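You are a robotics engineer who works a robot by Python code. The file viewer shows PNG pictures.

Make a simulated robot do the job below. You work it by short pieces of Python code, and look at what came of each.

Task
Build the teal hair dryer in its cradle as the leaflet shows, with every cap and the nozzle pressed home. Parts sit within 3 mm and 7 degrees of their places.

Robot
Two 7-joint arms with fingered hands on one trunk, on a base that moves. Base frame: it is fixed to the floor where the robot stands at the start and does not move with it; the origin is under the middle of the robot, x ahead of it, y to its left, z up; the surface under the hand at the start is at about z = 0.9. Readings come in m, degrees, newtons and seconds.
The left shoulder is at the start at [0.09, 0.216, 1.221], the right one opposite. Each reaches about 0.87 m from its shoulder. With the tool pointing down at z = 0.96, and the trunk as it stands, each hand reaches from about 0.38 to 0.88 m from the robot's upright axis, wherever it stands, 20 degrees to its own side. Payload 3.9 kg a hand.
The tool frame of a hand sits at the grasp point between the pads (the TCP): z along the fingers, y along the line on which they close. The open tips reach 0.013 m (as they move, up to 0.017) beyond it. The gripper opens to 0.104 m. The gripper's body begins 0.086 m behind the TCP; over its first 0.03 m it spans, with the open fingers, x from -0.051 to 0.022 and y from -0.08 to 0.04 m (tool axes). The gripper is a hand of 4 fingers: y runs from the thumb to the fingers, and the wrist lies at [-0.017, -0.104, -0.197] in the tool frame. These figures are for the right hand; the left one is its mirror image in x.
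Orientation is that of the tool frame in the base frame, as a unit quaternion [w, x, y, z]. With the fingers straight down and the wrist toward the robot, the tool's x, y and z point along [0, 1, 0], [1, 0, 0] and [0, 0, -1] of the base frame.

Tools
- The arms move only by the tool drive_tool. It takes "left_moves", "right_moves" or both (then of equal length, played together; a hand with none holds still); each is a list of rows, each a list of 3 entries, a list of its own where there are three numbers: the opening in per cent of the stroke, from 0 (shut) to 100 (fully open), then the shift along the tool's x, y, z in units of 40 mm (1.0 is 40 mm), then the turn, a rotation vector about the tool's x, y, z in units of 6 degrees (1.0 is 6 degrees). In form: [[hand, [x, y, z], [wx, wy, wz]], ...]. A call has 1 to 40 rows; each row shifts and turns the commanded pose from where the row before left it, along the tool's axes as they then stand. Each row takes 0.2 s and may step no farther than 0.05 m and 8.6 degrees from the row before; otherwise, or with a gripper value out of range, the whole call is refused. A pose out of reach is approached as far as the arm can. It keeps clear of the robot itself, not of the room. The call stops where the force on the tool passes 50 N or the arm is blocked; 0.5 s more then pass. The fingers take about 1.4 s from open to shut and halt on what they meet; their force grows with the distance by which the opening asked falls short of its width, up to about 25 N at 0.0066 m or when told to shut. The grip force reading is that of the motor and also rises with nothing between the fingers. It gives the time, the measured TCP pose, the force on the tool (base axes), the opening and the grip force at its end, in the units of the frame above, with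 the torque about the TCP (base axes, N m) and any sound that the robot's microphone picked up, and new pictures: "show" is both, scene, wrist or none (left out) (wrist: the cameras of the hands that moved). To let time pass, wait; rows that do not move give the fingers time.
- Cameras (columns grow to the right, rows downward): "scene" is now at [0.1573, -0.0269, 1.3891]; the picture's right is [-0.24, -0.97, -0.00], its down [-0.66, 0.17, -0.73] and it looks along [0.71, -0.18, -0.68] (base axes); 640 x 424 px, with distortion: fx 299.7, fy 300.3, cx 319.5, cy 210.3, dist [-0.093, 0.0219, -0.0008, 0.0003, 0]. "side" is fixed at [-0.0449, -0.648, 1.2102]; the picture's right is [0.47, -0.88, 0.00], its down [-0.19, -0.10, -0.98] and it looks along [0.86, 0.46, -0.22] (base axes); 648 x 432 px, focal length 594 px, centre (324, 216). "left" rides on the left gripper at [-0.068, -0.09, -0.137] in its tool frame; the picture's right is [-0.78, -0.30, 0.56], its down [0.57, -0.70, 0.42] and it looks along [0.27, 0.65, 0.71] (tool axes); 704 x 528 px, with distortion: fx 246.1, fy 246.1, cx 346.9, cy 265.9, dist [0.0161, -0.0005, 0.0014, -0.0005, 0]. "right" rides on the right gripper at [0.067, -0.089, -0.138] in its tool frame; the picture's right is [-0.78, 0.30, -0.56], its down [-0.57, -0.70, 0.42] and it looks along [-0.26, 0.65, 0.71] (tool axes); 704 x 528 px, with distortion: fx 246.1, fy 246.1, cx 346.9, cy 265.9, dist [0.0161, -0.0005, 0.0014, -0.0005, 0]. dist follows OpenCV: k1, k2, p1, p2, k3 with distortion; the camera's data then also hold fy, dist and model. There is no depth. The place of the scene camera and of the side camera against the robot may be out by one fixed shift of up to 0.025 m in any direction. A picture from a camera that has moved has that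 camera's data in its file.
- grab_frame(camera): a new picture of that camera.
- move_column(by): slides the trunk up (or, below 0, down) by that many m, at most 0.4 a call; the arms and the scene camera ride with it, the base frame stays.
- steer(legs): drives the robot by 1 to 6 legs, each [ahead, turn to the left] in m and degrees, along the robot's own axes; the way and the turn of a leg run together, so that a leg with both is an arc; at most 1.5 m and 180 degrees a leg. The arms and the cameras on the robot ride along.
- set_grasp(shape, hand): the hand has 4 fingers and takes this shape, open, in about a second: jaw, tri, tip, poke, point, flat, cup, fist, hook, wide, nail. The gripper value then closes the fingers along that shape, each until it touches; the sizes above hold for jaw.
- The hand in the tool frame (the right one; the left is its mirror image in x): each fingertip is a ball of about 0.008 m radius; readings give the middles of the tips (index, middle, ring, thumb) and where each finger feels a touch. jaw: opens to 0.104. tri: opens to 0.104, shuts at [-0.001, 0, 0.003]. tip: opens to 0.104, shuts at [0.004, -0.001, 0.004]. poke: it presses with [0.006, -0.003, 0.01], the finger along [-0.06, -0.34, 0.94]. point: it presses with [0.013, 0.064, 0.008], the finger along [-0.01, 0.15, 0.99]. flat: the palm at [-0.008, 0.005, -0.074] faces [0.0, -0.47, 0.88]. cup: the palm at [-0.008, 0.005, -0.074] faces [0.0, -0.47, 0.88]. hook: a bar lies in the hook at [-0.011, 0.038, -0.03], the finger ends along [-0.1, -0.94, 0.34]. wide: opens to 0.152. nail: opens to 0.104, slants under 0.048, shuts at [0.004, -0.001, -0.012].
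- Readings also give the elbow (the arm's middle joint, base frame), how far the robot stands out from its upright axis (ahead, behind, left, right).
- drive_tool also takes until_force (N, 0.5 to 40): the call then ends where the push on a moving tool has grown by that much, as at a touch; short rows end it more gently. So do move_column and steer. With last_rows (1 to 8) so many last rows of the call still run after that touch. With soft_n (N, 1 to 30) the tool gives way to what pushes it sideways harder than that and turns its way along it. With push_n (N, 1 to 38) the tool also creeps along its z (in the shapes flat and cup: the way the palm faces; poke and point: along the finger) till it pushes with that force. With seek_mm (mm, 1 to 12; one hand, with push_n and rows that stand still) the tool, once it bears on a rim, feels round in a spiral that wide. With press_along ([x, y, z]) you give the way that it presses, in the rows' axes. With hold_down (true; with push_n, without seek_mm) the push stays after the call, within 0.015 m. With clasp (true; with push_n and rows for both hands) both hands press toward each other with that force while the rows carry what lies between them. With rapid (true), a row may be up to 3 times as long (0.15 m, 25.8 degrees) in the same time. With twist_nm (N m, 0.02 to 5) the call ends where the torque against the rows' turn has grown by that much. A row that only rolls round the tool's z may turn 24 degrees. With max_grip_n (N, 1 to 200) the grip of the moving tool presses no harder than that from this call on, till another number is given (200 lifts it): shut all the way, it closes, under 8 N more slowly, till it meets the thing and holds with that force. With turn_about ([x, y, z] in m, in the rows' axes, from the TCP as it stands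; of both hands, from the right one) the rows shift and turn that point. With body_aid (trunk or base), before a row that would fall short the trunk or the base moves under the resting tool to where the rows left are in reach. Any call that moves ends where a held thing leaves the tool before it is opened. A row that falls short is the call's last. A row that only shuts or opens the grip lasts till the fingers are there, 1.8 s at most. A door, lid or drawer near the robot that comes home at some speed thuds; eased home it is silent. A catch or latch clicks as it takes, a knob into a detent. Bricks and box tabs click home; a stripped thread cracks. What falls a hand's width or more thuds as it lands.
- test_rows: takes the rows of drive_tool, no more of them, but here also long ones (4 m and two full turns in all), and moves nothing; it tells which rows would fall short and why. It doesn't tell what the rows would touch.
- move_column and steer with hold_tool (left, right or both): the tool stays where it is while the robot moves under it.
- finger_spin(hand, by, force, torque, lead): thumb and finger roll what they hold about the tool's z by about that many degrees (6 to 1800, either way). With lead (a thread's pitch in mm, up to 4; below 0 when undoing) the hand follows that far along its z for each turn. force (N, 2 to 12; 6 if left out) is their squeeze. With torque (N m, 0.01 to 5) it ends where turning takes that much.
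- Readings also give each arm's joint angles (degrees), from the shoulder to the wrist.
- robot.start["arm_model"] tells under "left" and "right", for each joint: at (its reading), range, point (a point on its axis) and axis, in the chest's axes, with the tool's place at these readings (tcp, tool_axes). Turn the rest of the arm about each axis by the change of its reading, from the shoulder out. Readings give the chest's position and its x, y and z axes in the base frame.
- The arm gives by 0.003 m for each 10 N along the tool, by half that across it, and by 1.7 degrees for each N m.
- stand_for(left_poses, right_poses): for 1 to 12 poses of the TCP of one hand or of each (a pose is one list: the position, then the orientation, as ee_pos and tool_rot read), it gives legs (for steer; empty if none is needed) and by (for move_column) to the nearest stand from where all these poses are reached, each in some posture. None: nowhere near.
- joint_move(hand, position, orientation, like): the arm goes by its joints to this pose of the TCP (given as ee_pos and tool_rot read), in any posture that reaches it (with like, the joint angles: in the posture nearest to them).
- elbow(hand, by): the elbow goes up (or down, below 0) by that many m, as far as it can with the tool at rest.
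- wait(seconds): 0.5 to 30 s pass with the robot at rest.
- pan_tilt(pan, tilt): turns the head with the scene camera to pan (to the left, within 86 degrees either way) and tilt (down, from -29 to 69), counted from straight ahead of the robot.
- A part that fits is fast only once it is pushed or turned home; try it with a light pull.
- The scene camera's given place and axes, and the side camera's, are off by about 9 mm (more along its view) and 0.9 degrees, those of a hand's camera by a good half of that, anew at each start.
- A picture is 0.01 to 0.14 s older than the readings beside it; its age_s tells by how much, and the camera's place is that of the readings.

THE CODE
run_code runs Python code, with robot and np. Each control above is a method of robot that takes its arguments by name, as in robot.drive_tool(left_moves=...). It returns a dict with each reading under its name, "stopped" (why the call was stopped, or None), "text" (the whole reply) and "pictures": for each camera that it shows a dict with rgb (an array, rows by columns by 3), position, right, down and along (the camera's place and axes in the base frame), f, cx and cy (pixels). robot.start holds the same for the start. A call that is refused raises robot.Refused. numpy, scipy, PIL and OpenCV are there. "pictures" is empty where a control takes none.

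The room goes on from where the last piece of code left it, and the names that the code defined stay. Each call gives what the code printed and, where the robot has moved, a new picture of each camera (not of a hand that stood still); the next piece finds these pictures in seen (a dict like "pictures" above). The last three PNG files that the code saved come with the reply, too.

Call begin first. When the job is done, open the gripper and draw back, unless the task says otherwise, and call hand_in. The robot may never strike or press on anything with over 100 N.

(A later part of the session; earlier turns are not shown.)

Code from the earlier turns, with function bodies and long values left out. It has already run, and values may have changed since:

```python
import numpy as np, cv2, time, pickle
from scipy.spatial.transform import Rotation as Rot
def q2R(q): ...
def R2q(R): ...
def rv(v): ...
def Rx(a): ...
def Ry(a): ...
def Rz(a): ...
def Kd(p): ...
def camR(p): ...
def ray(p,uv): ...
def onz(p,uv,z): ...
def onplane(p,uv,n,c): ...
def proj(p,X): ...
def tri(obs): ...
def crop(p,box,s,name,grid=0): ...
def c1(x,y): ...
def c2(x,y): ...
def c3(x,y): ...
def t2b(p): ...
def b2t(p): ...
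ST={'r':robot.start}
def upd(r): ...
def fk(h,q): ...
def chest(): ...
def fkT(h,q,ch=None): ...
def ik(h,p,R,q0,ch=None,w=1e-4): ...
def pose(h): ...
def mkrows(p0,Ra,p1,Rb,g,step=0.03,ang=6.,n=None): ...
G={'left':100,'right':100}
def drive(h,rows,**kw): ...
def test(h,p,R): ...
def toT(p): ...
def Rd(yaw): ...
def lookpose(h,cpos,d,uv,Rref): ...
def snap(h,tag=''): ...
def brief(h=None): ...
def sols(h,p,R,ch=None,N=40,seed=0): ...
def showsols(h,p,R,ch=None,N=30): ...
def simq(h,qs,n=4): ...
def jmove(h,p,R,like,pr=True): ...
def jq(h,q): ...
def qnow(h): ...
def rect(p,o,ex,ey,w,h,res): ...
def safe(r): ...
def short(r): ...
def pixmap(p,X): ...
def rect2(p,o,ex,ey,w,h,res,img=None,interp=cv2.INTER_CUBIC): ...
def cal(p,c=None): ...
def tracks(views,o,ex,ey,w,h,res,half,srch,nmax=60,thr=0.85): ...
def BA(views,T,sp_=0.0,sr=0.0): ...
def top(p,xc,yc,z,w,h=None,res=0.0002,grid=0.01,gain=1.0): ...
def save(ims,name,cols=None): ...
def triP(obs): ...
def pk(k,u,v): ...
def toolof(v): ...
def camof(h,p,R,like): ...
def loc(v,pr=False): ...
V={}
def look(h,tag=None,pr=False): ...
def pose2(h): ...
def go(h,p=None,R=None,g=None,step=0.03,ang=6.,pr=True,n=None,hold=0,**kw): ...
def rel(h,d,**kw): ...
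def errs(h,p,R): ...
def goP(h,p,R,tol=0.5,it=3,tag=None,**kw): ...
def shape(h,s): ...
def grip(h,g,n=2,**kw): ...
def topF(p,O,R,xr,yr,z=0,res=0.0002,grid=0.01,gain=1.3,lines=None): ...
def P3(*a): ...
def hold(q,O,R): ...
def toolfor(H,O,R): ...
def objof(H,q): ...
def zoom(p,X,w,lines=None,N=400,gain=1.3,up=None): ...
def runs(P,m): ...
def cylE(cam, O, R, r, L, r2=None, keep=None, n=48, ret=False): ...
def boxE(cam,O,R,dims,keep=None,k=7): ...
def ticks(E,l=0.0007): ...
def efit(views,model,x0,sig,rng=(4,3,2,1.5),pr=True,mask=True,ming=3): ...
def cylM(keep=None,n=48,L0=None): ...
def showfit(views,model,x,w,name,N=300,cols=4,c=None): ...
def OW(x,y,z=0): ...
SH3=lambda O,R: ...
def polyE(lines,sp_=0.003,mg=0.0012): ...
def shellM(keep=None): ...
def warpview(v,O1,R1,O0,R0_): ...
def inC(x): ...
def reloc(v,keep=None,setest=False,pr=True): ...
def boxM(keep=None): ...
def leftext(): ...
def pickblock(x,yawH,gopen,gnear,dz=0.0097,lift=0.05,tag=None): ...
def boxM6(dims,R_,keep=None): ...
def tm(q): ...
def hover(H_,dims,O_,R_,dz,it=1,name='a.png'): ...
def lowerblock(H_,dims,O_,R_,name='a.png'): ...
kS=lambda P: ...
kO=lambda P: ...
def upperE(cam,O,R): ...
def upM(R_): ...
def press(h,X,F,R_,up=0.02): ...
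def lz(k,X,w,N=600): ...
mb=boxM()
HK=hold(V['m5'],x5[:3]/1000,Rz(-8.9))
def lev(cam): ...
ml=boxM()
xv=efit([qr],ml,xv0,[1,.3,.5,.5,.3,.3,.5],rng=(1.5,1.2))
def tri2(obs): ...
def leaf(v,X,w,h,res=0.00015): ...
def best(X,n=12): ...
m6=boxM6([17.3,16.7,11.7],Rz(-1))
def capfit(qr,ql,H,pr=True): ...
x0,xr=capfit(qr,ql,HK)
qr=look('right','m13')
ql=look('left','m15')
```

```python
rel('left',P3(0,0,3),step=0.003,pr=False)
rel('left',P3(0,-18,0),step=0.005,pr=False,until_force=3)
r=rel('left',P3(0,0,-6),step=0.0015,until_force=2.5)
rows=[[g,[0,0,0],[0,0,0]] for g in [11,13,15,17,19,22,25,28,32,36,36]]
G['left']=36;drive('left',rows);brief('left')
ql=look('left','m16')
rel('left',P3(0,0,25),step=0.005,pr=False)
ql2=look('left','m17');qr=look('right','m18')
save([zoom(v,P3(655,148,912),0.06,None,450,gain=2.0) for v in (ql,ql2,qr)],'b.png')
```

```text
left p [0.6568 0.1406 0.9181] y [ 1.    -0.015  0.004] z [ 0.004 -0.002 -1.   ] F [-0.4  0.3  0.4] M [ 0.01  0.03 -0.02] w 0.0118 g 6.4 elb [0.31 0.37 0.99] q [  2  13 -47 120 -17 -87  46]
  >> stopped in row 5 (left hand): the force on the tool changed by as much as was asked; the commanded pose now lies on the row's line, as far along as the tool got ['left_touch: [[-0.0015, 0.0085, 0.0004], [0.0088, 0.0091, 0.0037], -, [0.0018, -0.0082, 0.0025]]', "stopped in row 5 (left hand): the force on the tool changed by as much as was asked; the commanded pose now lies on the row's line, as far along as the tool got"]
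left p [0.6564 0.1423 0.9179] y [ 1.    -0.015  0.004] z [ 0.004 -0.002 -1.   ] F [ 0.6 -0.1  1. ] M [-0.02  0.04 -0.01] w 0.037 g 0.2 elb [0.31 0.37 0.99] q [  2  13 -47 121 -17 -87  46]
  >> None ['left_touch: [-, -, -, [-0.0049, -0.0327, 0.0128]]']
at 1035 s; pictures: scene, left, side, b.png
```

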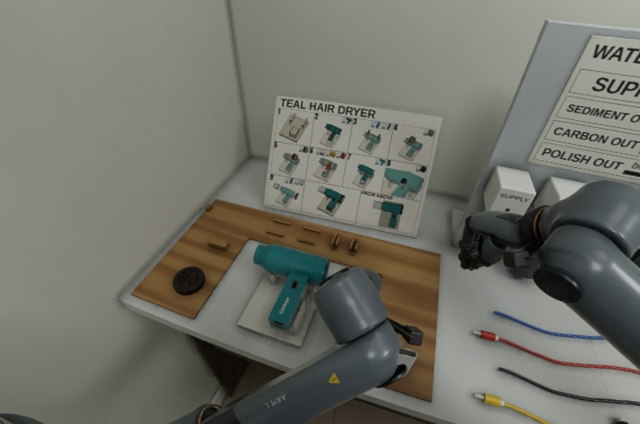

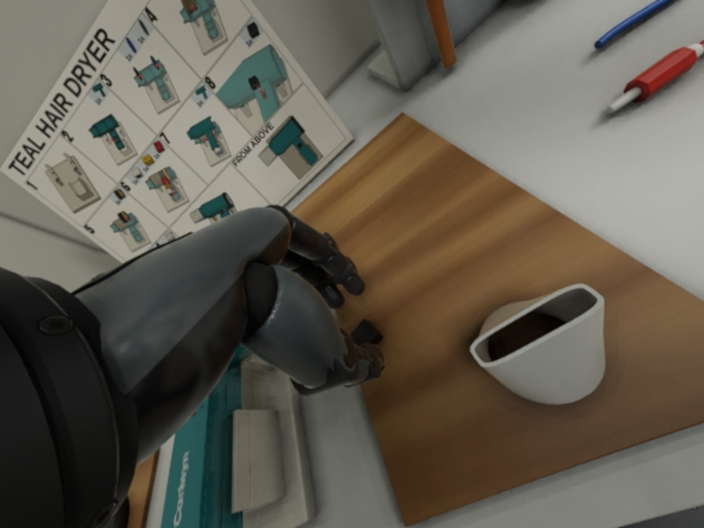

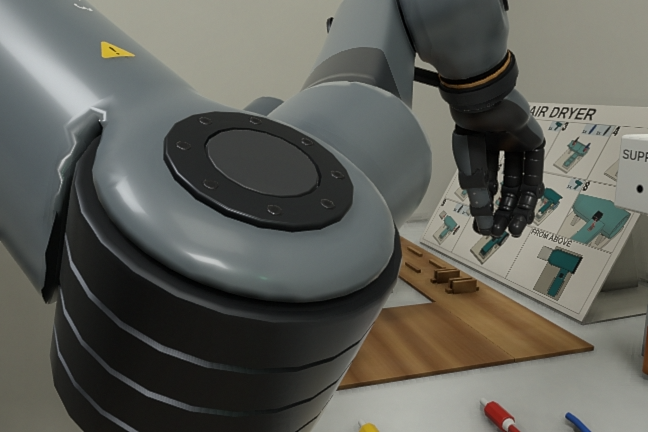

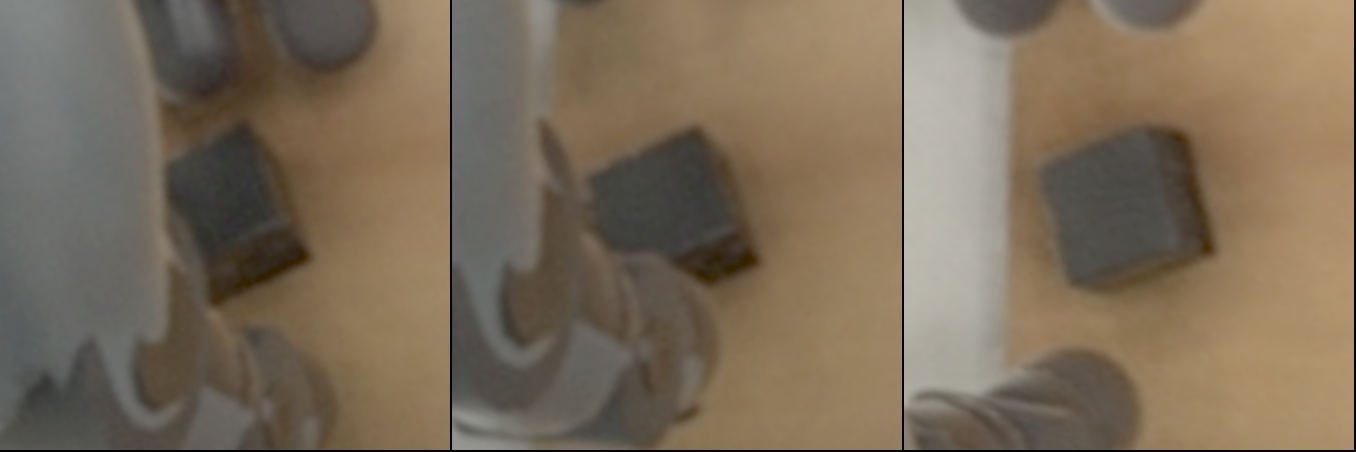

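```python
x0=np.array([655.5,149,911.3,18,17.3,16.6,11.7])
xk=efit([tm(V['m16']),tm(V['m17']),V['m18']],mb,x0,[2,2,.3,4,.2,.2,.2],rng=(3,2,1.5,1.2))
xkl=efit([tm(V['m16']),tm(V['m17'])],mb,xk,[2,2,.1,2,.1,.1,.1],rng=(1.5,1.2))
showfit([V['m16'],V['m17'],V['m18']],mb,xk,0.05,'a.png',N=400,cols=3)
for tilt in (60,75,90):
    for yaw in (0,-20,20):
        R_=Rx(-tilt)@Rd(0);R_=Rz(yaw)@R_
        print(tilt,yaw,np.round(R_[:,2],2));
        try: showsols('left',np.array([0.68,0.22,1.06]),R_,N=8)
        except Exception as e: print(e)
```

```text
fit [657.16 148.93 910.38  16.04  17.38  17.17  11.6 ] n [26, 28, 49] res 0.27
fit [656.95 148.73 910.38  17.25  17.36  17.17  11.59] n [27, 30] res 0.33
60 0 [ 0.   -0.87 -0.5 ]
    [  -4   -5   19  119 -123   84 -170] [0.29 0.31 0.98] 2
    [  -7   49   -6  117  -92   41 -154] [0.27 0.54 1.08] 18
    [  -7   50   -6  117  -91   40 -154] [0.27 0.55 1.08] 18
    [  -4   61  -13  117  -82   30 -155] [0.28 0.58 1.13] 17
    [  3  82 -33 136  43 -10  91] [0.31 0.61 1.22] 8
    [  9  84 -40 123 -35   7 170] [0.32 0.61 1.23] 2
    [  93   92 -120  121 -123  -13  -80] [0.39 0.59 1.37] 23
60 -20 [-0.3  -0.81 -0.5 ]
    [ 14  71 -34 107 -45  38 170] [0.35 0.59 1.18] 2
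    [ 115  -15  145  106  -49 -112  -66] [0.54 0.16 1.34] 2
    [ 107   82 -145  124   52   31   92] [0.43 0.56 1.39] 2
    [ 107   80 -132  110 -148  -33  -55] [0.44 0.55 1.4 ] 15
60 20 [ 0.3  -0.81 -0.5 ]
    [ -17   15    5  131 -130   55 -141] [0.21 0.4  1.  ] 13
    [ -15   39    0  131 -129   42 -120] [0.23 0.51 1.05] 13
    [-14  52 -24 142  11 -36 101] [0.24 0.55 1.09] 2
    [ -11   57   -5  132 -132   33 -103] [0.25 0.57 1.11] 12
    [ -1  79 -38 138 -17 -26 149] [0.29 0.61 1.2 ] 6
    [  17   90  -33  138 -162   26  -42] [0.33 0.61 1.27] 2
    [  18   90  -33  139 -162   26  -41] [0.33 0.61 1.27] 2
75 0 [ 0.   -0.97 -0.26]
    [  -9    2   14  112 -104   72 -170] [0.26 0.34 0.98] 2
    [ -11   25    1  111  -88   52 -168] [0.25 0.45 1.01] 4
    [ -11   32   -3  111  -82   46 -168] [0.25 0.48 1.03] 4
    [ -11   38   -7  112  -76   40 -170] [0.25 0.5  1.04] 2
    [ -7  61 -23 115 -43  21 170] [0.27 0.57 1.12] 2
    [  80   89 -115  115 -118  -31  -80] [0.41 0.59 1.34] 29
    [ 103   82 -145  134   95   41   64] [0.43 0.56 1.38] 2
75 -20 [-0.33 -0.91 -0.26]
    [  6  55 -24 100 -46  49 170] [0.33 0.56 1.1 ] 2
    [  90   79 -120  102 -143  -45  -55] [0.45 0.56 1.35] 21
    [ 100   76 -145  118   58   48   94] [0.46 0.55 1.37] 2
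75 20 [ 0.33 -0.91 -0.26]
    [ -22  -11   10  124 -118   58 -167] [0.2  0.27 1.  ] 5
    [-22  35 -18 139  26 -25  80] [0.19 0.48 1.04] 5
    [ -19   44   -8  124 -106   17 -135] [0.21 0.52 1.07] 20
    [ -15   58  -12  125 -118    9 -112] [0.24 0.57 1.12] 19
    [-14  62 -27 127 -45  -9 170] [0.24 0.57 1.12] 2
    [  -9   71  -14  132 -162   12  -55] [0.27 0.6  1.17] 2
    [  74   89 -120  126  -74  -41 -126] [0.4  0.59 1.32] 18
90 0 [ 0. -1. -0.]
    [-12  38 -15 107 -49  35 170] [0.24 0.5  1.04] 2
    [  70   82 -111  108 -115  -47  -78] [0.43 0.58 1.3 ] 36
    [  95   73 -145  128   90   61   74] [0.47 0.55 1.35] 2
90 -20 [-0.34 -0.94 -0.  ]
    [  2  42 -19  93 -44  57 170] [0.31 0.51 1.05] 2
    [  78   75 -113   95 -137  -57  -54] [0.47 0.56 1.31] 27
    [  93   68 -145  112   64   65   97] [0.49 0.53 1.35] 2
90 20 [ 0.34 -0.94 -0.  ]
    [-23  28 -15 118 -60  16 170] [0.18 0.45 1.03] 2
    [-24  35 -19 135  46  -9  68] [0.18 0.48 1.04] 9
    [  62   83 -112  119  -84  -54 -111] [0.41 0.59 1.29] 25
at 1035 s; pictures: a.png
```

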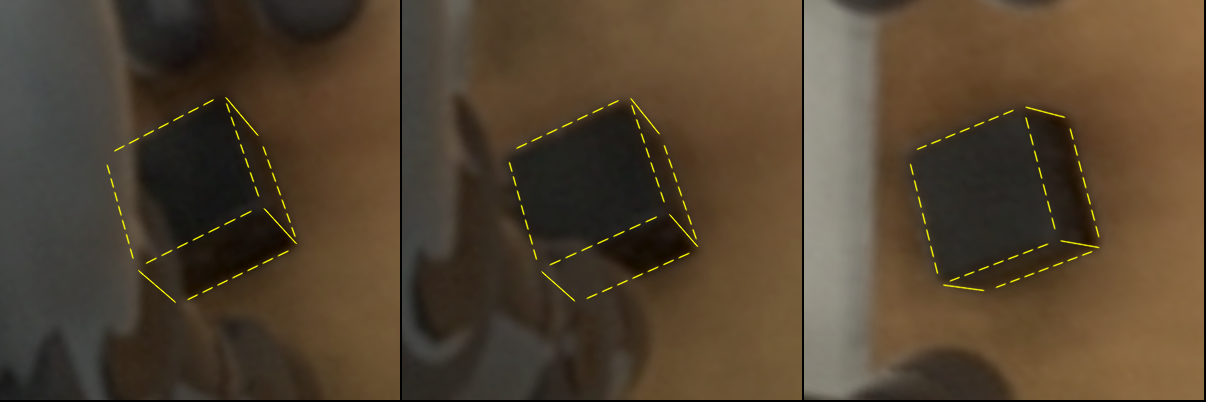

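```python
def pickcap(xk,gopen=34):
    R_=Rd(xk[3]);pg=np.r_[xk[:2]/1000,0.9185]-R_[:,0]*0.0019+R_[:,1]*0.0006
    if G['left']!=gopen: grip('left',gopen)
    q=goP('left',pg+[0,0,0.022],R_,it=1,step=0.01)
    go('left',pg+[0,0,0.003],R_,step=0.004,until_force=3,pr=False)
    for k in range(4):
        q=look('left');x=efit([tm(q)],mb,xk,[1,1,.1,1,.1,.1,.1],rng=(1.5,1.2),pr=False)
        t=np.r_[x[:2]/1000,0]-R_[:,0]*0.0019+R_[:,1]*0.0006;d=t-q['tp'];d[2]=0;print(np.round(x[:4],1),np.round(d*1000,1),round(q['tp'][2]*1000,1))
        if k==0:
            d[2]=0.9165-q['tp'][2];rel('left',d,step=0.0015,until_force=2.5,pr=False);continue
        if np.abs(d).max()<0.0006: break
        rel('left',d,step=0.002,pr=False)
    G['left']=21;drive('left',[[21,[0,0,0],[0,0,0]]]*2)
    grip('left',0,max_grip_n=7)
    q=look('left');x5=efit([tm(q)],mb,x,[1,1,.1,1,.1,.1,.1],rng=(1.5,1.2))
    H=hold(q,x5[:3]/1000,Rz(x5[3]));print('hold',np.round(H[0]*1000,1),x5[3]-xk[3])
    save([zoom(q,x5[:3]/1000,0.06,L,450,gain=1.8) for L in (ticks(mb(q['position'],x5)),None)],'b.png')
    return H
xk=np.array([657.0,148.8,910.5,16.8,17.2,17.0,11.8])
HK=pickcap(xk)
rel('left',[0,0,0.02],step=0.004)
```

```text
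left p [0.6557 0.1415 0.9434] y [ 1.    -0.015  0.006] z [ 0.005 -0.002 -1.   ] F [ 0.1 -1.4  0.2] M [ 0.05 -0.04  0.02] w 0.0351 g 0.0 elb [0.32 0.36 0.99] q [  4  12 -47 123 -16 -91  45]
  tips [[-9, 25, 4], [11, 26, 3], [30, -7, -54], [0, -27, 3]]
left at [658.8 147.2 941.1] err [-0.7 -0.1 -0.6] [-0.02 -0.1   0.36] it 0 n 160 F [ 0.4 -0.6 -0.1] w 0.0346 elb [0.34 0.36 0.99]
[657.  148.9 910.5  16.8] [0.8 0.3 0. ] 922.5
left p [0.6569 0.1465 0.9181] y [ 0.956  0.294 -0.003] z [-0.004  0.001 -1.   ] F [0.  0.3 0. ] M [-0.06  0.02 -0.01] w 0.0347 g 0.1 elb [0.33 0.36 0.99] q [  6  12 -50 116 -22 -97  65]
  >> stopped in row 5 (left hand): the force on the tool changed by as much as was asked; the commanded pose now lies on the row's line, as far along as the tool got ['left_touch: [[-0.014, 0.027, 0.0128], -, -, -]', "stopped in row 5 (left hand): the force on the tool changed by as much as was asked; the commanded pose now lies on the row's line, as far along as the tool got"]
[656.8 148.9 910.5  16.8] [0.1 0.3 0. ] 919.2
left p [0.6579 0.1467 0.9177] y [ 0.956  0.294 -0.003] z [-0.004  0.001 -1.   ] F [ 0.5 -1.2  0.6] M [ 0.03 -0.    0.02] w 0.0181 g 6.9 elb [0.33 0.36 0.99] q [  6  12 -50 116 -22 -97  65]
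  >> None ['left_touch: [[-0.0063, 0.01, 0.0039], [0.0109, 0.0106, 0.0027], -, [0.0001, -0.0079, 0.0026]]']
  tips [[-9, 16, 4], [11, 16, 3], [30, -6, -62], [0, -15, 3]]
fit [658.22 150.38 910.51  17.19  17.21  17.03  11.81] n [12] res 0.09
hold [2.4 1.2 8.4] 0.3876187325576623
left p [0.6592 0.1484 0.9392] y [ 0.956  0.294 -0.003] z [-0.004  0.001 -1.   ] F [ 0.   1.  -1.2] M [-0.   -0.03  0.01] w 0.0176 g 6.4 elb [0.34 0.36 0.99] q [   8   11  -50  118  -22 -100   63]
  >> None ['left_touch: [[-0.0059, 0.0096, 0.0042], [0.011, 0.0107, 0.0032], -, [0.0003, -0.0088, 0.0026]]']
at 1043 s; pictures: scene, left, side, b.png
```

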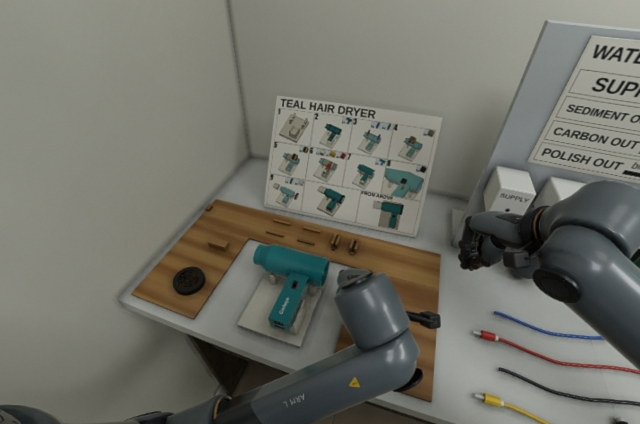

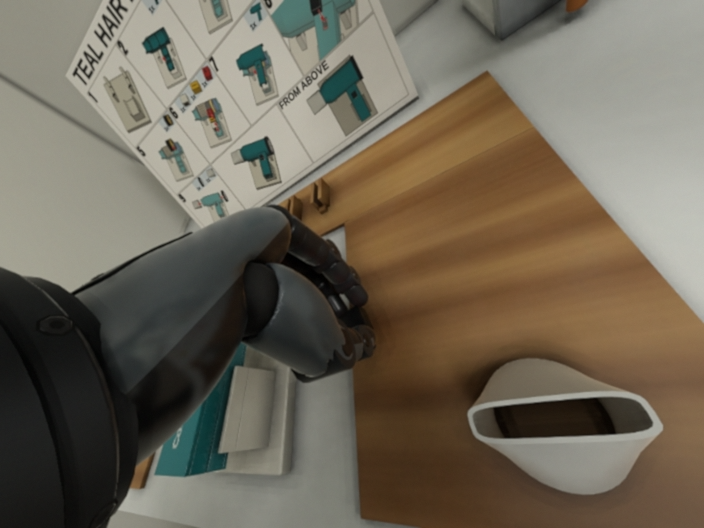

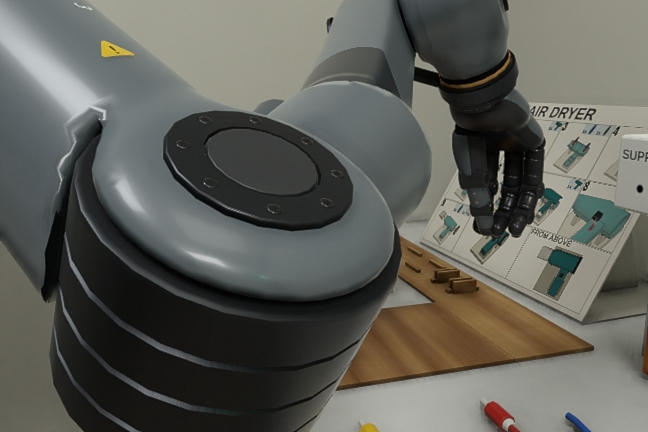

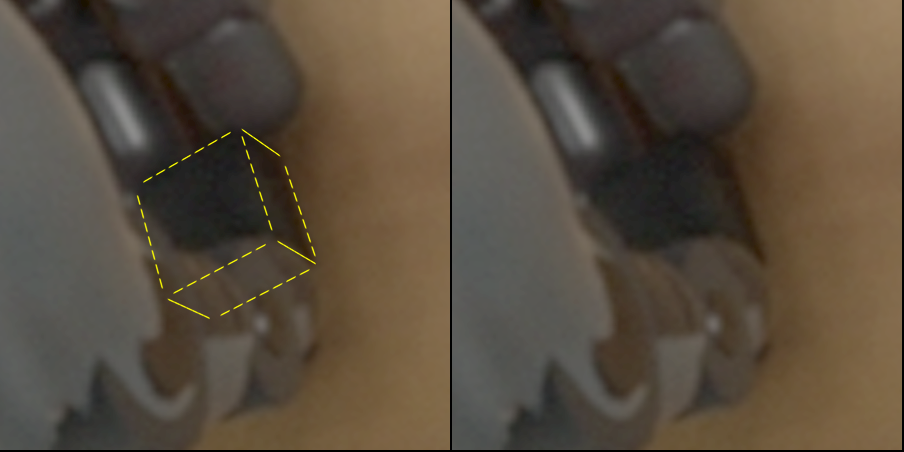

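```python
print(qnow('right'),qnow('left'))
print([ (j['range']) for j in robot.start['arm_model']['right']['joints']] if isinstance(robot.start['arm_model']['right'],dict) and 'joints' in robot.start['arm_model']['right'] else robot.start['arm_model']['right'])
for t in (60,70,80,90):
    print('right tilt',t);showsols('right',np.array([0.714,0.22,0.955]),Rx(t)@Rd(0),N=14)
for t in (0,15,30,45):
    print('left place tilt',t);showsols('left',np.array([0.716,0.40,0.955]),Rx(-t)@Rd(0),N=14)
for t in (45,60,75,90):
    print('left pick tilt',t);showsols('left',np.array([0.597,0.059,0.928]),Ry(-t)@Rd(-90),N=14)
```

```text
[ 27.5  54.5 -29.8 131.9  47.2 -78.5  31.8] [  7.7  11.  -49.6 118.2 -21.7 -99.8  62.9]
{'at': [1.48, 56.83, 46.83, 136.98, 75.15, -113.21, 21.93], 'range': [[-66.0, 170.0], [-23.0, 147.0], [-147.0, 147.0], [2.0, 144.0], [-164.0, 164.0], [-115.0, 115.0], [-172.0, 172.0]], 'point': [[0.0698, -0.1534, 0.0001], [0.0703, -0.2229, 0.0001], [0.0721, -0.2955, -0.0473], [0.0961, -0.4767, -0.1393], [0.1596, -0.4648, -0.0465], [0.2807, -0.4424, 0.1592], [0.3138, -0.4424, 0.1153]], 'axis': [[-0.0001, -0.9553, 0.2956], [-0.9997, -0.0077, -0.0249], [0.02, -0.837, -0.5468], [-0.7405, -0.3799, 0.5544], [0.4436, 0.3433, 0.8278], [0.2982, -0.9276, 0.2249], [0.6019, -0.0001, -0.7985]], 'slides': [False, False, False, False, False, False, False], 'tcp': [0.3852, -0.4256, -0.0373], 'tool_axes': [[0.0001, 1.0, -0.0001], [1.0, -0.0001, 0.0002], [0.0002, -0.0001, -1.0]]}
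right tilt 60
    [   0    2  -20   98 -137   41 -155] [ 0.31 -0.12  0.98] 17
    [  7  17 -45 109  13 -35  76] [ 0.35 -0.18  1.  ] 35
    [  13   23  -34   99 -137   31 -128] [ 0.38 -0.21  1.01] 27
    [  16   26  -37   99 -138   29 -122] [ 0.39 -0.22  1.02] 26
    [ 29  38 -68 105 -12 -24 130] [ 0.44 -0.26  1.07] 39
    [ 37  41 -76 104 -22 -24 147] [ 0.47 -0.27  1.1 ] 25
    [  41   43  -62  104 -161   24  -68] [ 0.49 -0.27  1.12] 3
    [  41   43  -63  104 -162   24  -67] [ 0.49 -0.27  1.12] 2
    [  42   43  -63  104 -162   24  -67] [ 0.49 -0.27  1.12] 2
    [  63   45 -102  101  -42  -28 -168] [ 0.54 -0.26  1.2 ] 4
    [ 108   20 -133  110  160   52   41] [ 0.58 -0.08  1.36] 4
right tilt 70
    [  -3   -1  -19   92 -119   36 -170] [ 0.3  -0.11  0.98] 2
    [  1  11 -39 107  27 -28  60] [ 0.31 -0.16  0.99] 34
    [  12   25  -39   93 -114   16 -144] [ 0.37 -0.22  1.02] 28
    [  16   29  -43   93 -116   13 -136] [ 0.39 -0.23  1.03] 36
    [ 23  35 -63  97 -36 -10 153] [ 0.42 -0.25  1.05] 19
    [ 27  37 -66  95 -49 -10 170] [ 0.43 -0.26  1.06] 2
    [  28   38  -53   98 -148   11  -88] [ 0.44 -0.26  1.07] 16
    [  32   40  -57  100 -162   12  -70] [ 0.46 -0.27  1.09] 2
    [  32   40  -57  100 -162   12  -70] [ 0.46 -0.27  1.09] 2
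    [  56   45  -95   94  -67  -25 -144] [ 0.52 -0.26  1.17] 28
    [ 100   23 -132  109  148   58   48] [ 0.59 -0.11  1.33] 15
right tilt 80
    [  0  10 -36 105  47 -22  45] [ 0.31 -0.15  0.99] 33
    [  4  14 -36  87 -74  16 170] [ 0.33 -0.17  0.99] 2
    [  29   38  -58   91 -136   -5  -95] [ 0.44 -0.26  1.07] 28
    [  36   40  -70   88 -108  -15 -115] [ 0.47 -0.26  1.1 ] 56
    [  55   42  -96   88  -86  -31 -120] [ 0.53 -0.25  1.16] 51
    [  55   42  -96   88  -85  -31 -120] [ 0.53 -0.25  1.16] 51
    [  60   41 -102   88  -81  -35 -119] [ 0.54 -0.24  1.18] 45
    [  93   24 -131  105  137   64   54] [ 0.59 -0.12  1.29] 16
right tilt 90
    [ -2   7 -30 102  78 -23  18] [ 0.3  -0.14  0.98] 30
    [ -4  -5 -21  79 -76  34 156] [ 0.29 -0.09  0.99] 16
    [  27   34  -57   86 -148  -15  -80] [ 0.44 -0.25  1.06] 16
    [  39   38  -75   82 -117  -27  -99] [ 0.48 -0.25  1.1 ] 47
    [  49   39  -90   81 -101  -36 -104] [ 0.51 -0.24  1.13] 57
    [  50   39  -92   81  -99  -37 -105] [ 0.52 -0.24  1.13] 55
    [  61   37 -106   81  -87  -46 -105] [ 0.54 -0.22  1.17] 41
    [  86   23 -131  100  129   71   61] [ 0.59 -0.13  1.26] 16
left place tilt 0
    [   1    6   22  118 -162   86  163] [0.31 0.37 0.99] 2
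    [   0   14   18  117 -157   84  170] [0.3  0.41 1.  ] 2
    [ 11 -21  18 120 -11 -88 -24] [0.36 0.23 1.01] 2
    [   5   70  -12  113 -129   59 -149] [0.32 0.6  1.17] 23
    [ 34  92 -65 129  30 -44  76] [0.35 0.61 1.28] 15
    [  38   91  -55  114 -122   43 -131] [0.36 0.61 1.29] 30
    [  57   93  -76  115 -123   39 -126] [0.38 0.6  1.32] 29
    [117 -19 145 114 -47 -57 -91] [0.52 0.14 1.34] 2
    [  94   90 -118  114 -125   32 -115] [0.4  0.58 1.37] 29
    [-55 145  12 118   2 -18 137] [0.42 0.52 1.43] 2
left place tilt 15
    [  11  -12   43  114 -162   94  148] [0.35 0.29 1.  ] 2
    [ 19 -21  32 119   2 -96 -24] [0.38 0.23 1.02] 2
    [  -2   68   -7  106 -111   48 -160] [0.29 0.59 1.16] 12
    [  34   95  -59  108  -96   24 -149] [0.34 0.61 1.3 ] 23
    [ 31  97 -65 126  38 -24  77] [0.34 0.61 1.3 ] 18
    [  57   97  -84  108  -94   19 -147] [0.36 0.6  1.33] 25
    [  73   98 -112  124   22  -17   96] [0.36 0.6  1.34] 20
    [113  -6 145 109 -51 -68 -90] [0.56 0.2  1.35] 2
    [  85   96 -117  108  -92   13 -146] [0.38 0.59 1.35] 26
left place tilt 30
    [ -4  23  11 119  50 -77  14] [0.28 0.45 1.01] 25
    [  25  -18   64  109 -162  102  140] [0.4  0.25 1.02] 2
    [  27  -20   47  115   13 -103  -23] [0.41 0.24 1.03] 3
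    [ 11  90 -43 102 -54  18 170] [0.32 0.61 1.26] 2
    [ 11  90 -43 102 -54  18 170] [0.32 0.61 1.26] 2
    [ 37  99 -74 122  58  -7  66] [0.34 0.61 1.31] 22
    [ 48  99 -88 121  47  -3  77] [0.34 0.61 1.32] 23
    [107   4 145 102 -54 -80 -86] [0.58 0.26 1.34] 2
    [ 110   86 -145  107 -158   -9  -60] [0.41 0.57 1.4 ] 2
    [ 110   86 -145  107 -158   -9  -60] [0.41 0.57 1.4 ] 2
left place tilt 45
    [  5   5  28 112  53 -91   3] [0.33 0.36 0.99] 24
    [ -1  16  20 112  62 -81   9] [0.3  0.42 1.  ] 32
    [ -7  58  -5  91 -71  45 170] [0.27 0.57 1.12] 2
    [ -7  58  -5  91 -71  45 170] [0.27 0.57 1.12] 2
    [ 38  96 -83 110  28  17 101] [0.34 0.61 1.3 ] 34
    [100  11 145  94 -53 -92 -79] [0.59 0.3  1.32] 2
    [  94   90 -145  113   66   24   72] [0.4  0.59 1.36] 2
    [  93   88 -133   97 -149  -26  -66] [0.41 0.58 1.36] 14
    [ 101   83 -145   95 -136  -31  -74] [0.43 0.57 1.37] 2
left pick tilt 45
    [ -16   14  -32  127 -159   53  101] [0.21 0.38 1.  ] 5
    [-28   0 -51 130  -4 -55 -77] [0.16 0.3  1.01] 14
    [   2   32  -42  129 -161   51  129] [0.31 0.46 1.02] 3
    [ 33  47 -87 130 -17 -50  10] [0.43 0.51 1.1 ] 14
    [  70   47 -116  129  -22  -53   46] [0.54 0.47 1.22] 15
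left pick tilt 60
    [ -32    8  -32  124 -153   33   71] [0.14 0.34 1.02] 11
    [ 11  41 -77 124 -41 -42  -1] [0.34 0.49 1.04] 20
    [ -47   -9  -50  129    3  -38 -111] [0.1  0.23 1.06] 14
    [ 33  46 -94 124 -42 -51  19] [0.43 0.5  1.1 ] 20
    [  62   43 -117  124  -39  -63   42] [0.53 0.47 1.18] 20
left pick tilt 75
    [-16  28 -57 114 -75 -18  -1] [0.21 0.44 1.01] 30
    [ -31   14  -39  115 -124    8   35] [0.14 0.37 1.02] 29
    [-32  13 -52 116 -45  -8 -50] [0.13 0.36 1.02] 28
    [ 26  44 -92 115 -65 -51  24] [0.4  0.5  1.07] 29
    [ -51   -8  -47  128   30  -26 -145] [0.08 0.24 1.07] 15
left pick tilt 90
    [ -21   25  -43  112 -157  -11   71] [0.18 0.42 1.02] 7
    [ -36   12  -46  125   66   -3 -170] [0.11 0.35 1.03] 2
    [ 26  40 -94 106 -84 -56  31] [0.4  0.49 1.06] 38
    [-50 -11 -36 104 -71  30 -53] [0.09 0.23 1.07] 12
    [  93   -4 -135  118  162  112 -126] [0.56 0.21 1.25] 2
at 1043 s; pictures: none, as the robot has not moved
```

```python
go('left',(0.70,0.18,1.04),Rd(5),step=0.012,pr=False)
go('left',(0.75,0.20,1.12),Rx(-15)@Rd(0),step=0.012,ang=3)
print(test('left',np.array((0.75,0.16,1.17)),Rx(-50)@Rd(0)))
print(test('right',np.array((0.79,0.12,1.05)),Rx(80)@Rd(0)))
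```

```text
left p [0.7497 0.199  1.1234] y [ 1.     0.004 -0.   ] z [ 0.001 -0.261 -0.965] F [-0.2 -0.7  0.5] M [-0.01 -0.01  0.  ] w 0.0177 g 6.5 elb [0.45 0.38 1.04] q [  28   14  -18  126   19 -106   43]
  >> None ['left_touch: [[-0.0048, 0.0115, 0.004], [0.0109, 0.0102, 0.0031], -, [-0.0006, -0.0083, 0.0015]]']
every row is in reach
left fingertips at the last pose, as now bent (base frame): [[0.659, -0.417, 1.171], [0.668, -0.408, 1.157], [0.698, -0.347, 1.186], [0.642, -0.392, 1.167]]
every row is in reach
right fingertips at the last pose, as now bent (base frame): [[0.662, -0.456, 1.056], [0.66, -0.459, 1.038], [0.656, -0.465, 1.02], [0.656, -0.457, 1.048]]
at 1048 s; pictures: scene, left, side
```

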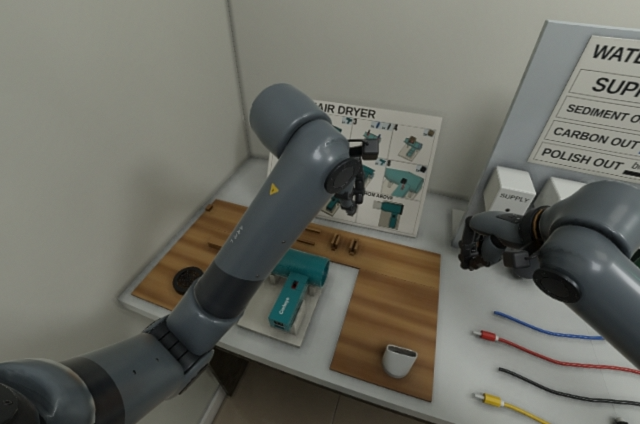

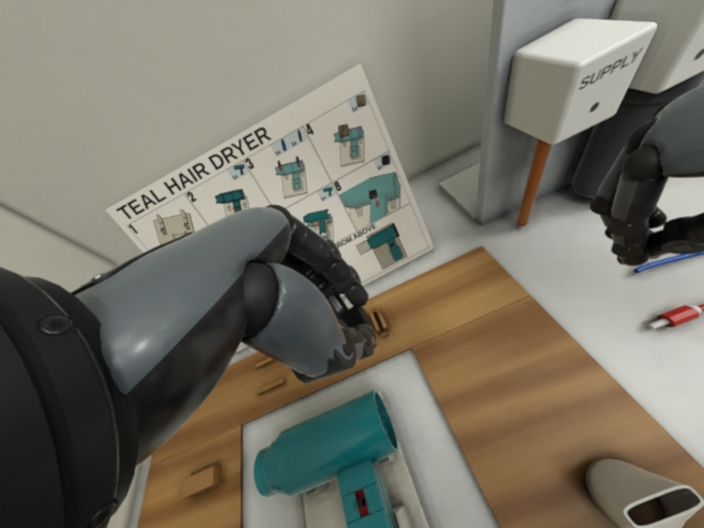

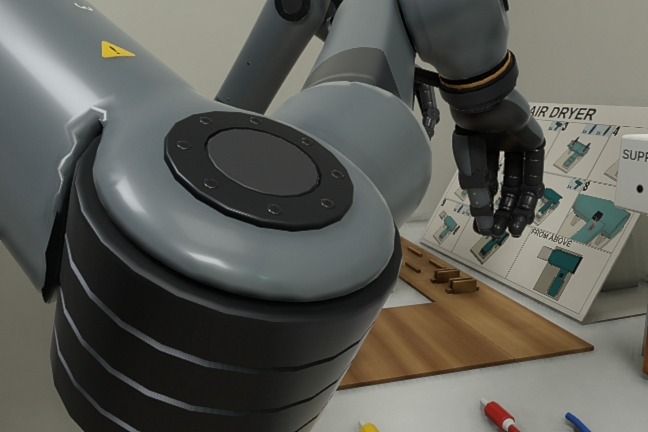

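```python
go('left',(0.75,0.17,1.17),Rx(-50)@Rd(0),step=0.012,ang=3)
go('right',(0.77,0.05,1.06),Rx(40)@Rd(15),step=0.015,ang=4,until_force=6)
go('right',(0.79,0.13,1.05),Rx(78)@Rd(0),step=0.015,ang=4,until_force=6)
qr=look('right','n1');ql=look('left','n2')
p_,R_=pose('left');O2=p_+R_@HK[0];print(O2,qr['position'],ql['tp']-p_)
save([zoom(qr,O2,0.06,None,600,gain=g) for g in (1.3,2.5)],'b.png')
```

```text
left p [0.7488 0.1711 1.1664] y [ 1.    -0.     0.001] z [ 0.    -0.762 -0.647] F [-0.3 -0.8  0.4] M [ 0.02 -0.01  0.  ] w 0.0177 g 6.6 elb [0.41 0.38 1.02] q [ 21  12  -6 130  40 -88  54]
  >> None ['left_touch: [[-0.0051, 0.0113, 0.0043], [0.0107, 0.0102, 0.0026], -, [-0.0005, -0.008, 0.0016]]']
right p [0.7703 0.0501 1.0596] y [0.966 0.201 0.164] z [-0.003  0.642 -0.767] F [ 0.4  0.9 -0.3] M [ 0.01  0.01 -0.01] w 0.0 g 24.8 elb [ 0.4  -0.28  1.06] q [ 16  38 -22 123  48 -56  45]
  >> None ['left_touch: [[-0.0044, 0.0112, 0.0041], [0.0111, 0.01, 0.003], -, [0.0, -0.008, 0.0017]]']
right p [0.7893 0.1303 1.0506] y [ 1.     0.001 -0.001] z [-0.001  0.978 -0.208] F [ 0.4 -0.4 -1. ] M [-0.01  0.    0.01] w 0.0 g 25.4 elb [ 0.37 -0.2   1.01] q [ 10  19 -22 111  56 -37  52]
  >> None ['left_touch: [[-0.0058, 0.0111, 0.0043], [0.0112, 0.0102, 0.0028], -, [-0.001, -0.0063, 0.0018]]']
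[0.7509 0.1668 1.1575] [0.6967 0.0024 1.1376] [-0.0009 -0.0003  0.0013]
at 1058 s; pictures: scene, right, left, side, b.png
```

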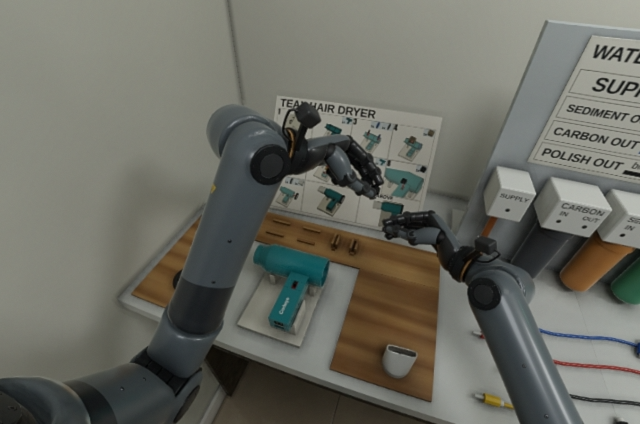

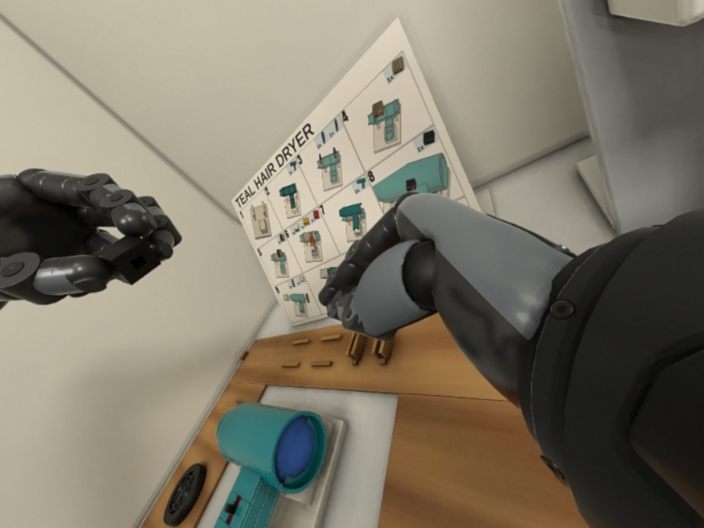

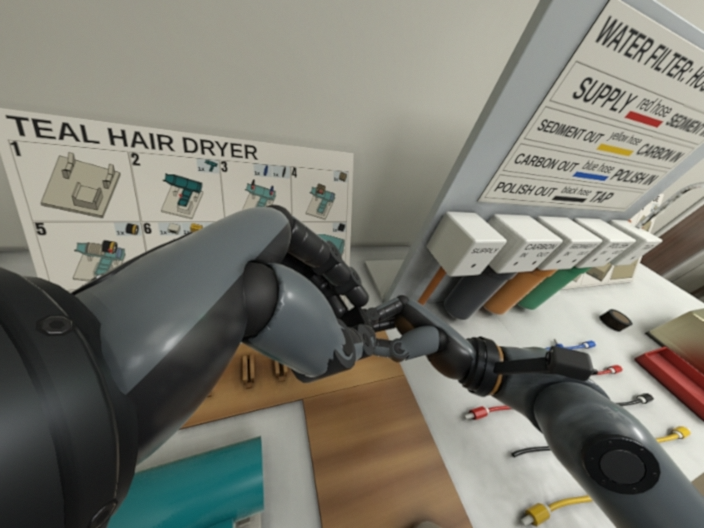

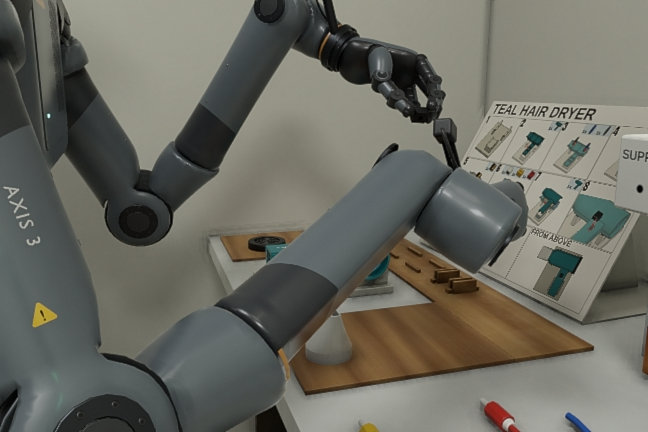

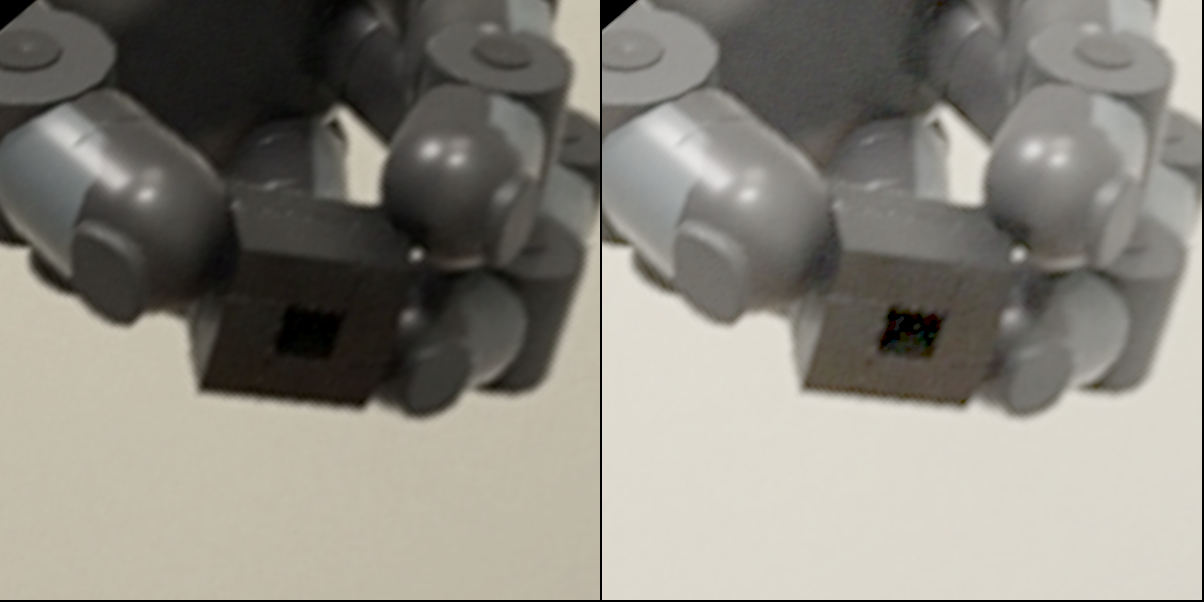

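```python
O2,R2=objof(HK,ql);mm=boxM6([17.0,17.0,11.8],R2)
def clickX(v,X,w,N,uv,up=None):
    pass
x0=np.r_[O2*1000,0,0,0]
best_=None
for d in [(0,0,0),(0,0,-1.5),(1,0,-1),(0,1.5,-1)]:
    x=efit([qr],mm,x0+np.r_[d,0,0,0],[2,2,2,5,5,5],rng=(4,3,2,1.5,1.2))
x=efit([qr],mm,x0,[1.5,1.5,1.5,5,5,5],rng=(4,3,2,1.5,1.2))
Rk=rv(x[3:])@R2;Ok=x[:3]/1000
print('in tool',np.round(ql['tR'].T@(Ok-ql['tp'])*1000,1),np.round(np.degrees(Rot.from_matrix(ql['tR'].T@Rk@Rd(0)).as_rotvec()),1))
save([zoom(qr,O2,0.04,ticks(mm(qr['position'],x)),600,gain=2),topF(qr,Ok,Rk,(-0.012,0.012),(-0.012,0.012),-0.0059,res=0.00004,grid=0.002,gain=2.2)],'b.png')
```

```text
fit [ 749.61  164.22 1157.5     1.41    5.88   -1.3 ] n [40] res 0.16
fit [ 749.6   164.17 1157.49    1.42    5.89   -1.31] n [40] res 0.17
fit [ 749.63  164.29 1157.5     1.37    5.9    -1.3 ] n [40] res 0.17
fit [ 749.59  164.14 1157.49    1.43    5.88   -1.32] n [40] res 0.16
fit [ 749.96  165.47 1157.59    0.81    5.9    -1.17] n [40] res 0.15
in tool [ 2.7  1.1 10. ] [ 4.6  0.8 -3.8]
at 1058 s; pictures: b.png
```

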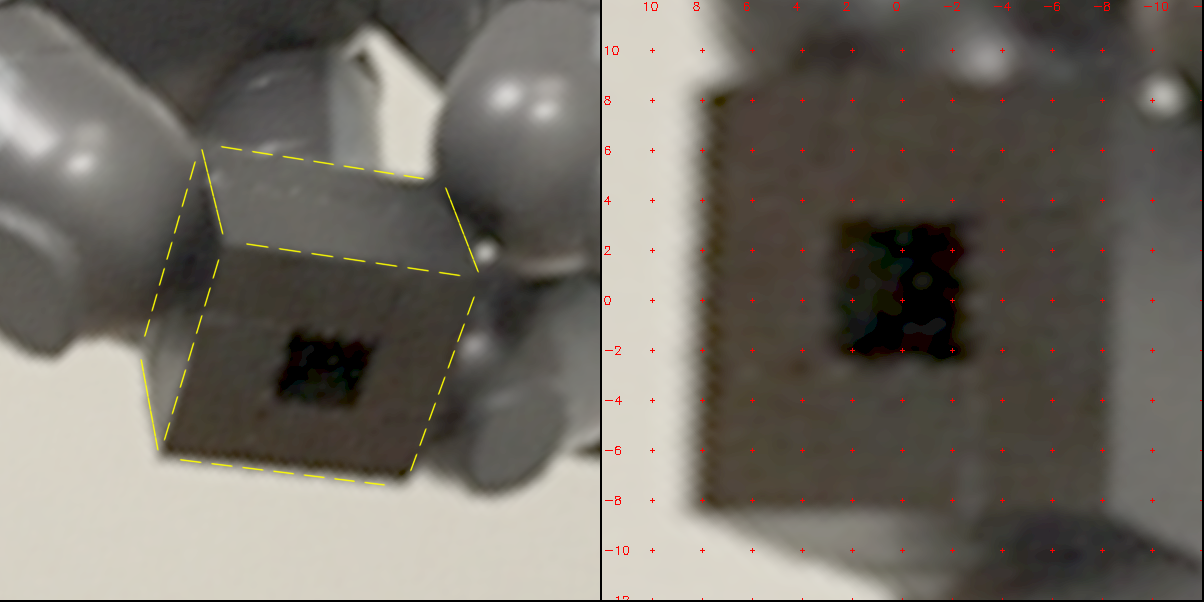

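```python
HK2=hold(ql,Ok,Rk);HK2=(np.array([0.0026,0.0012,0.0088]),HK2[1])
go('right',(0.77,0.06,1.06),Rx(40)@Rd(15),step=0.015,ang=4,until_force=6,pr=False)
go('right',(0.75,0.04,1.05),Rd(35),step=0.015,ang=4,until_force=6,pr=False)
go('left',(0.72,0.24,1.10),Rx(-20)@Rd(0),step=0.012,ang=3,pr=False)
RKT=Rx(-9)@Ry(9)@Rz(-1)
pt,Rt=toolfor(HK2,P3(660.8,277.0,1000),RKT);print(pt,np.round(Rt,2))
go('left',pt+[0,0,0.02],Rt,step=0.012,ang=3,pr=False)
go('right',(0.76,0.14,0.99),Rd(45),step=0.015,until_force=5,pr=False)
go('right',(0.765,0.165,0.94),Rd(45),step=0.01,until_force=5)
q=goP('left',pt,Rt,it=1,step=0.008)
qr=look('right','n3');ql=look('left','n4')
CD=[17.2,16.7,11.8]
def capfit(qr,ql,H,off=(1.5,0,0),name='b.png',c=None,pr=True):
    O2,R2=objof(H,ql);m=boxM6(CD,R2);x0=np.r_[O2*1000,0,0,0]
    xr=efit([qr],m,x0+np.r_[off,0,0,0],[1.5,1.0,.5,2,2,2],rng=(2,1.5,1.2),pr=False)
    Rk=rv(xr[3:])@R2;mouth=xr[:3]-Rk[:,2]*5.9;mouthL=O2*1000-R2[:,2]*5.9
    if pr: print('left mouth',np.round(mouthL,1),'right mouth',np.round(mouth,1),'rot',np.round(np.degrees(Rot.from_matrix(Rk@Rz(1)).as_rotvec()),1),'drot',np.round(xr[3:],1))
    if name:
        c=c if c is not None else (O2+P3(660,276,974))/2
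        save([zoom(qr,c,0.05,L,500,gain=2.0) for L in (ticks(m(qr['position'],xr))+ticks(ml(qr['position'],xv)),None)],name)
    return mouthL,mouth,Rk
xv=efit([qr],ml,np.array([660.3,275.9,972,-1,4.9,4.9,8.]),[1,.5,.3,.3,.2,.2,.3],rng=(1.5,1.2))
capfit(qr,ql,HK2)
```

```text
[0.6601 0.2761 1.0092] [[ 0.08  0.99 -0.08]
 [ 0.98 -0.09 -0.17]
 [-0.18 -0.06 -0.98]]
right p [0.763  0.166  0.9409] y [ 0.708  0.707 -0.001] z [-0.004  0.002 -1.   ] F [ 0.2 -0.4  0.6] M [-0.01  0.01  0.02] w 0.0 g 25.2 elb [ 0.5  -0.2   1.09] q [ 41  28 -55 102  35 -65  26]
  >> None ['left_touch: [[-0.0039, 0.0116, 0.0042], [0.0109, 0.0082, 0.0031], -, [-0.0002, -0.0086, 0.0027]]']
left at [ 659.8  276.8 1010. ] err [ 0.3 -0.7 -0.9] [-0.34  0.35 -0.22] it 0 n 168 F [ 0.2  0.1 -0.1] w 0.016 elb [0.31 0.48 1.03]
fit [660.29 276.48 972.11  -0.9    4.81   4.75   8.85] n [46] res 0.13
left mouth [659.7 276.9 995.1] right mouth [661.2 274.4 997. ] rot [-9.7  4.2  1.1] drot [-0.9 -4.3  2. ]
at 1078 s; pictures: scene, right, left, side, b.png
```

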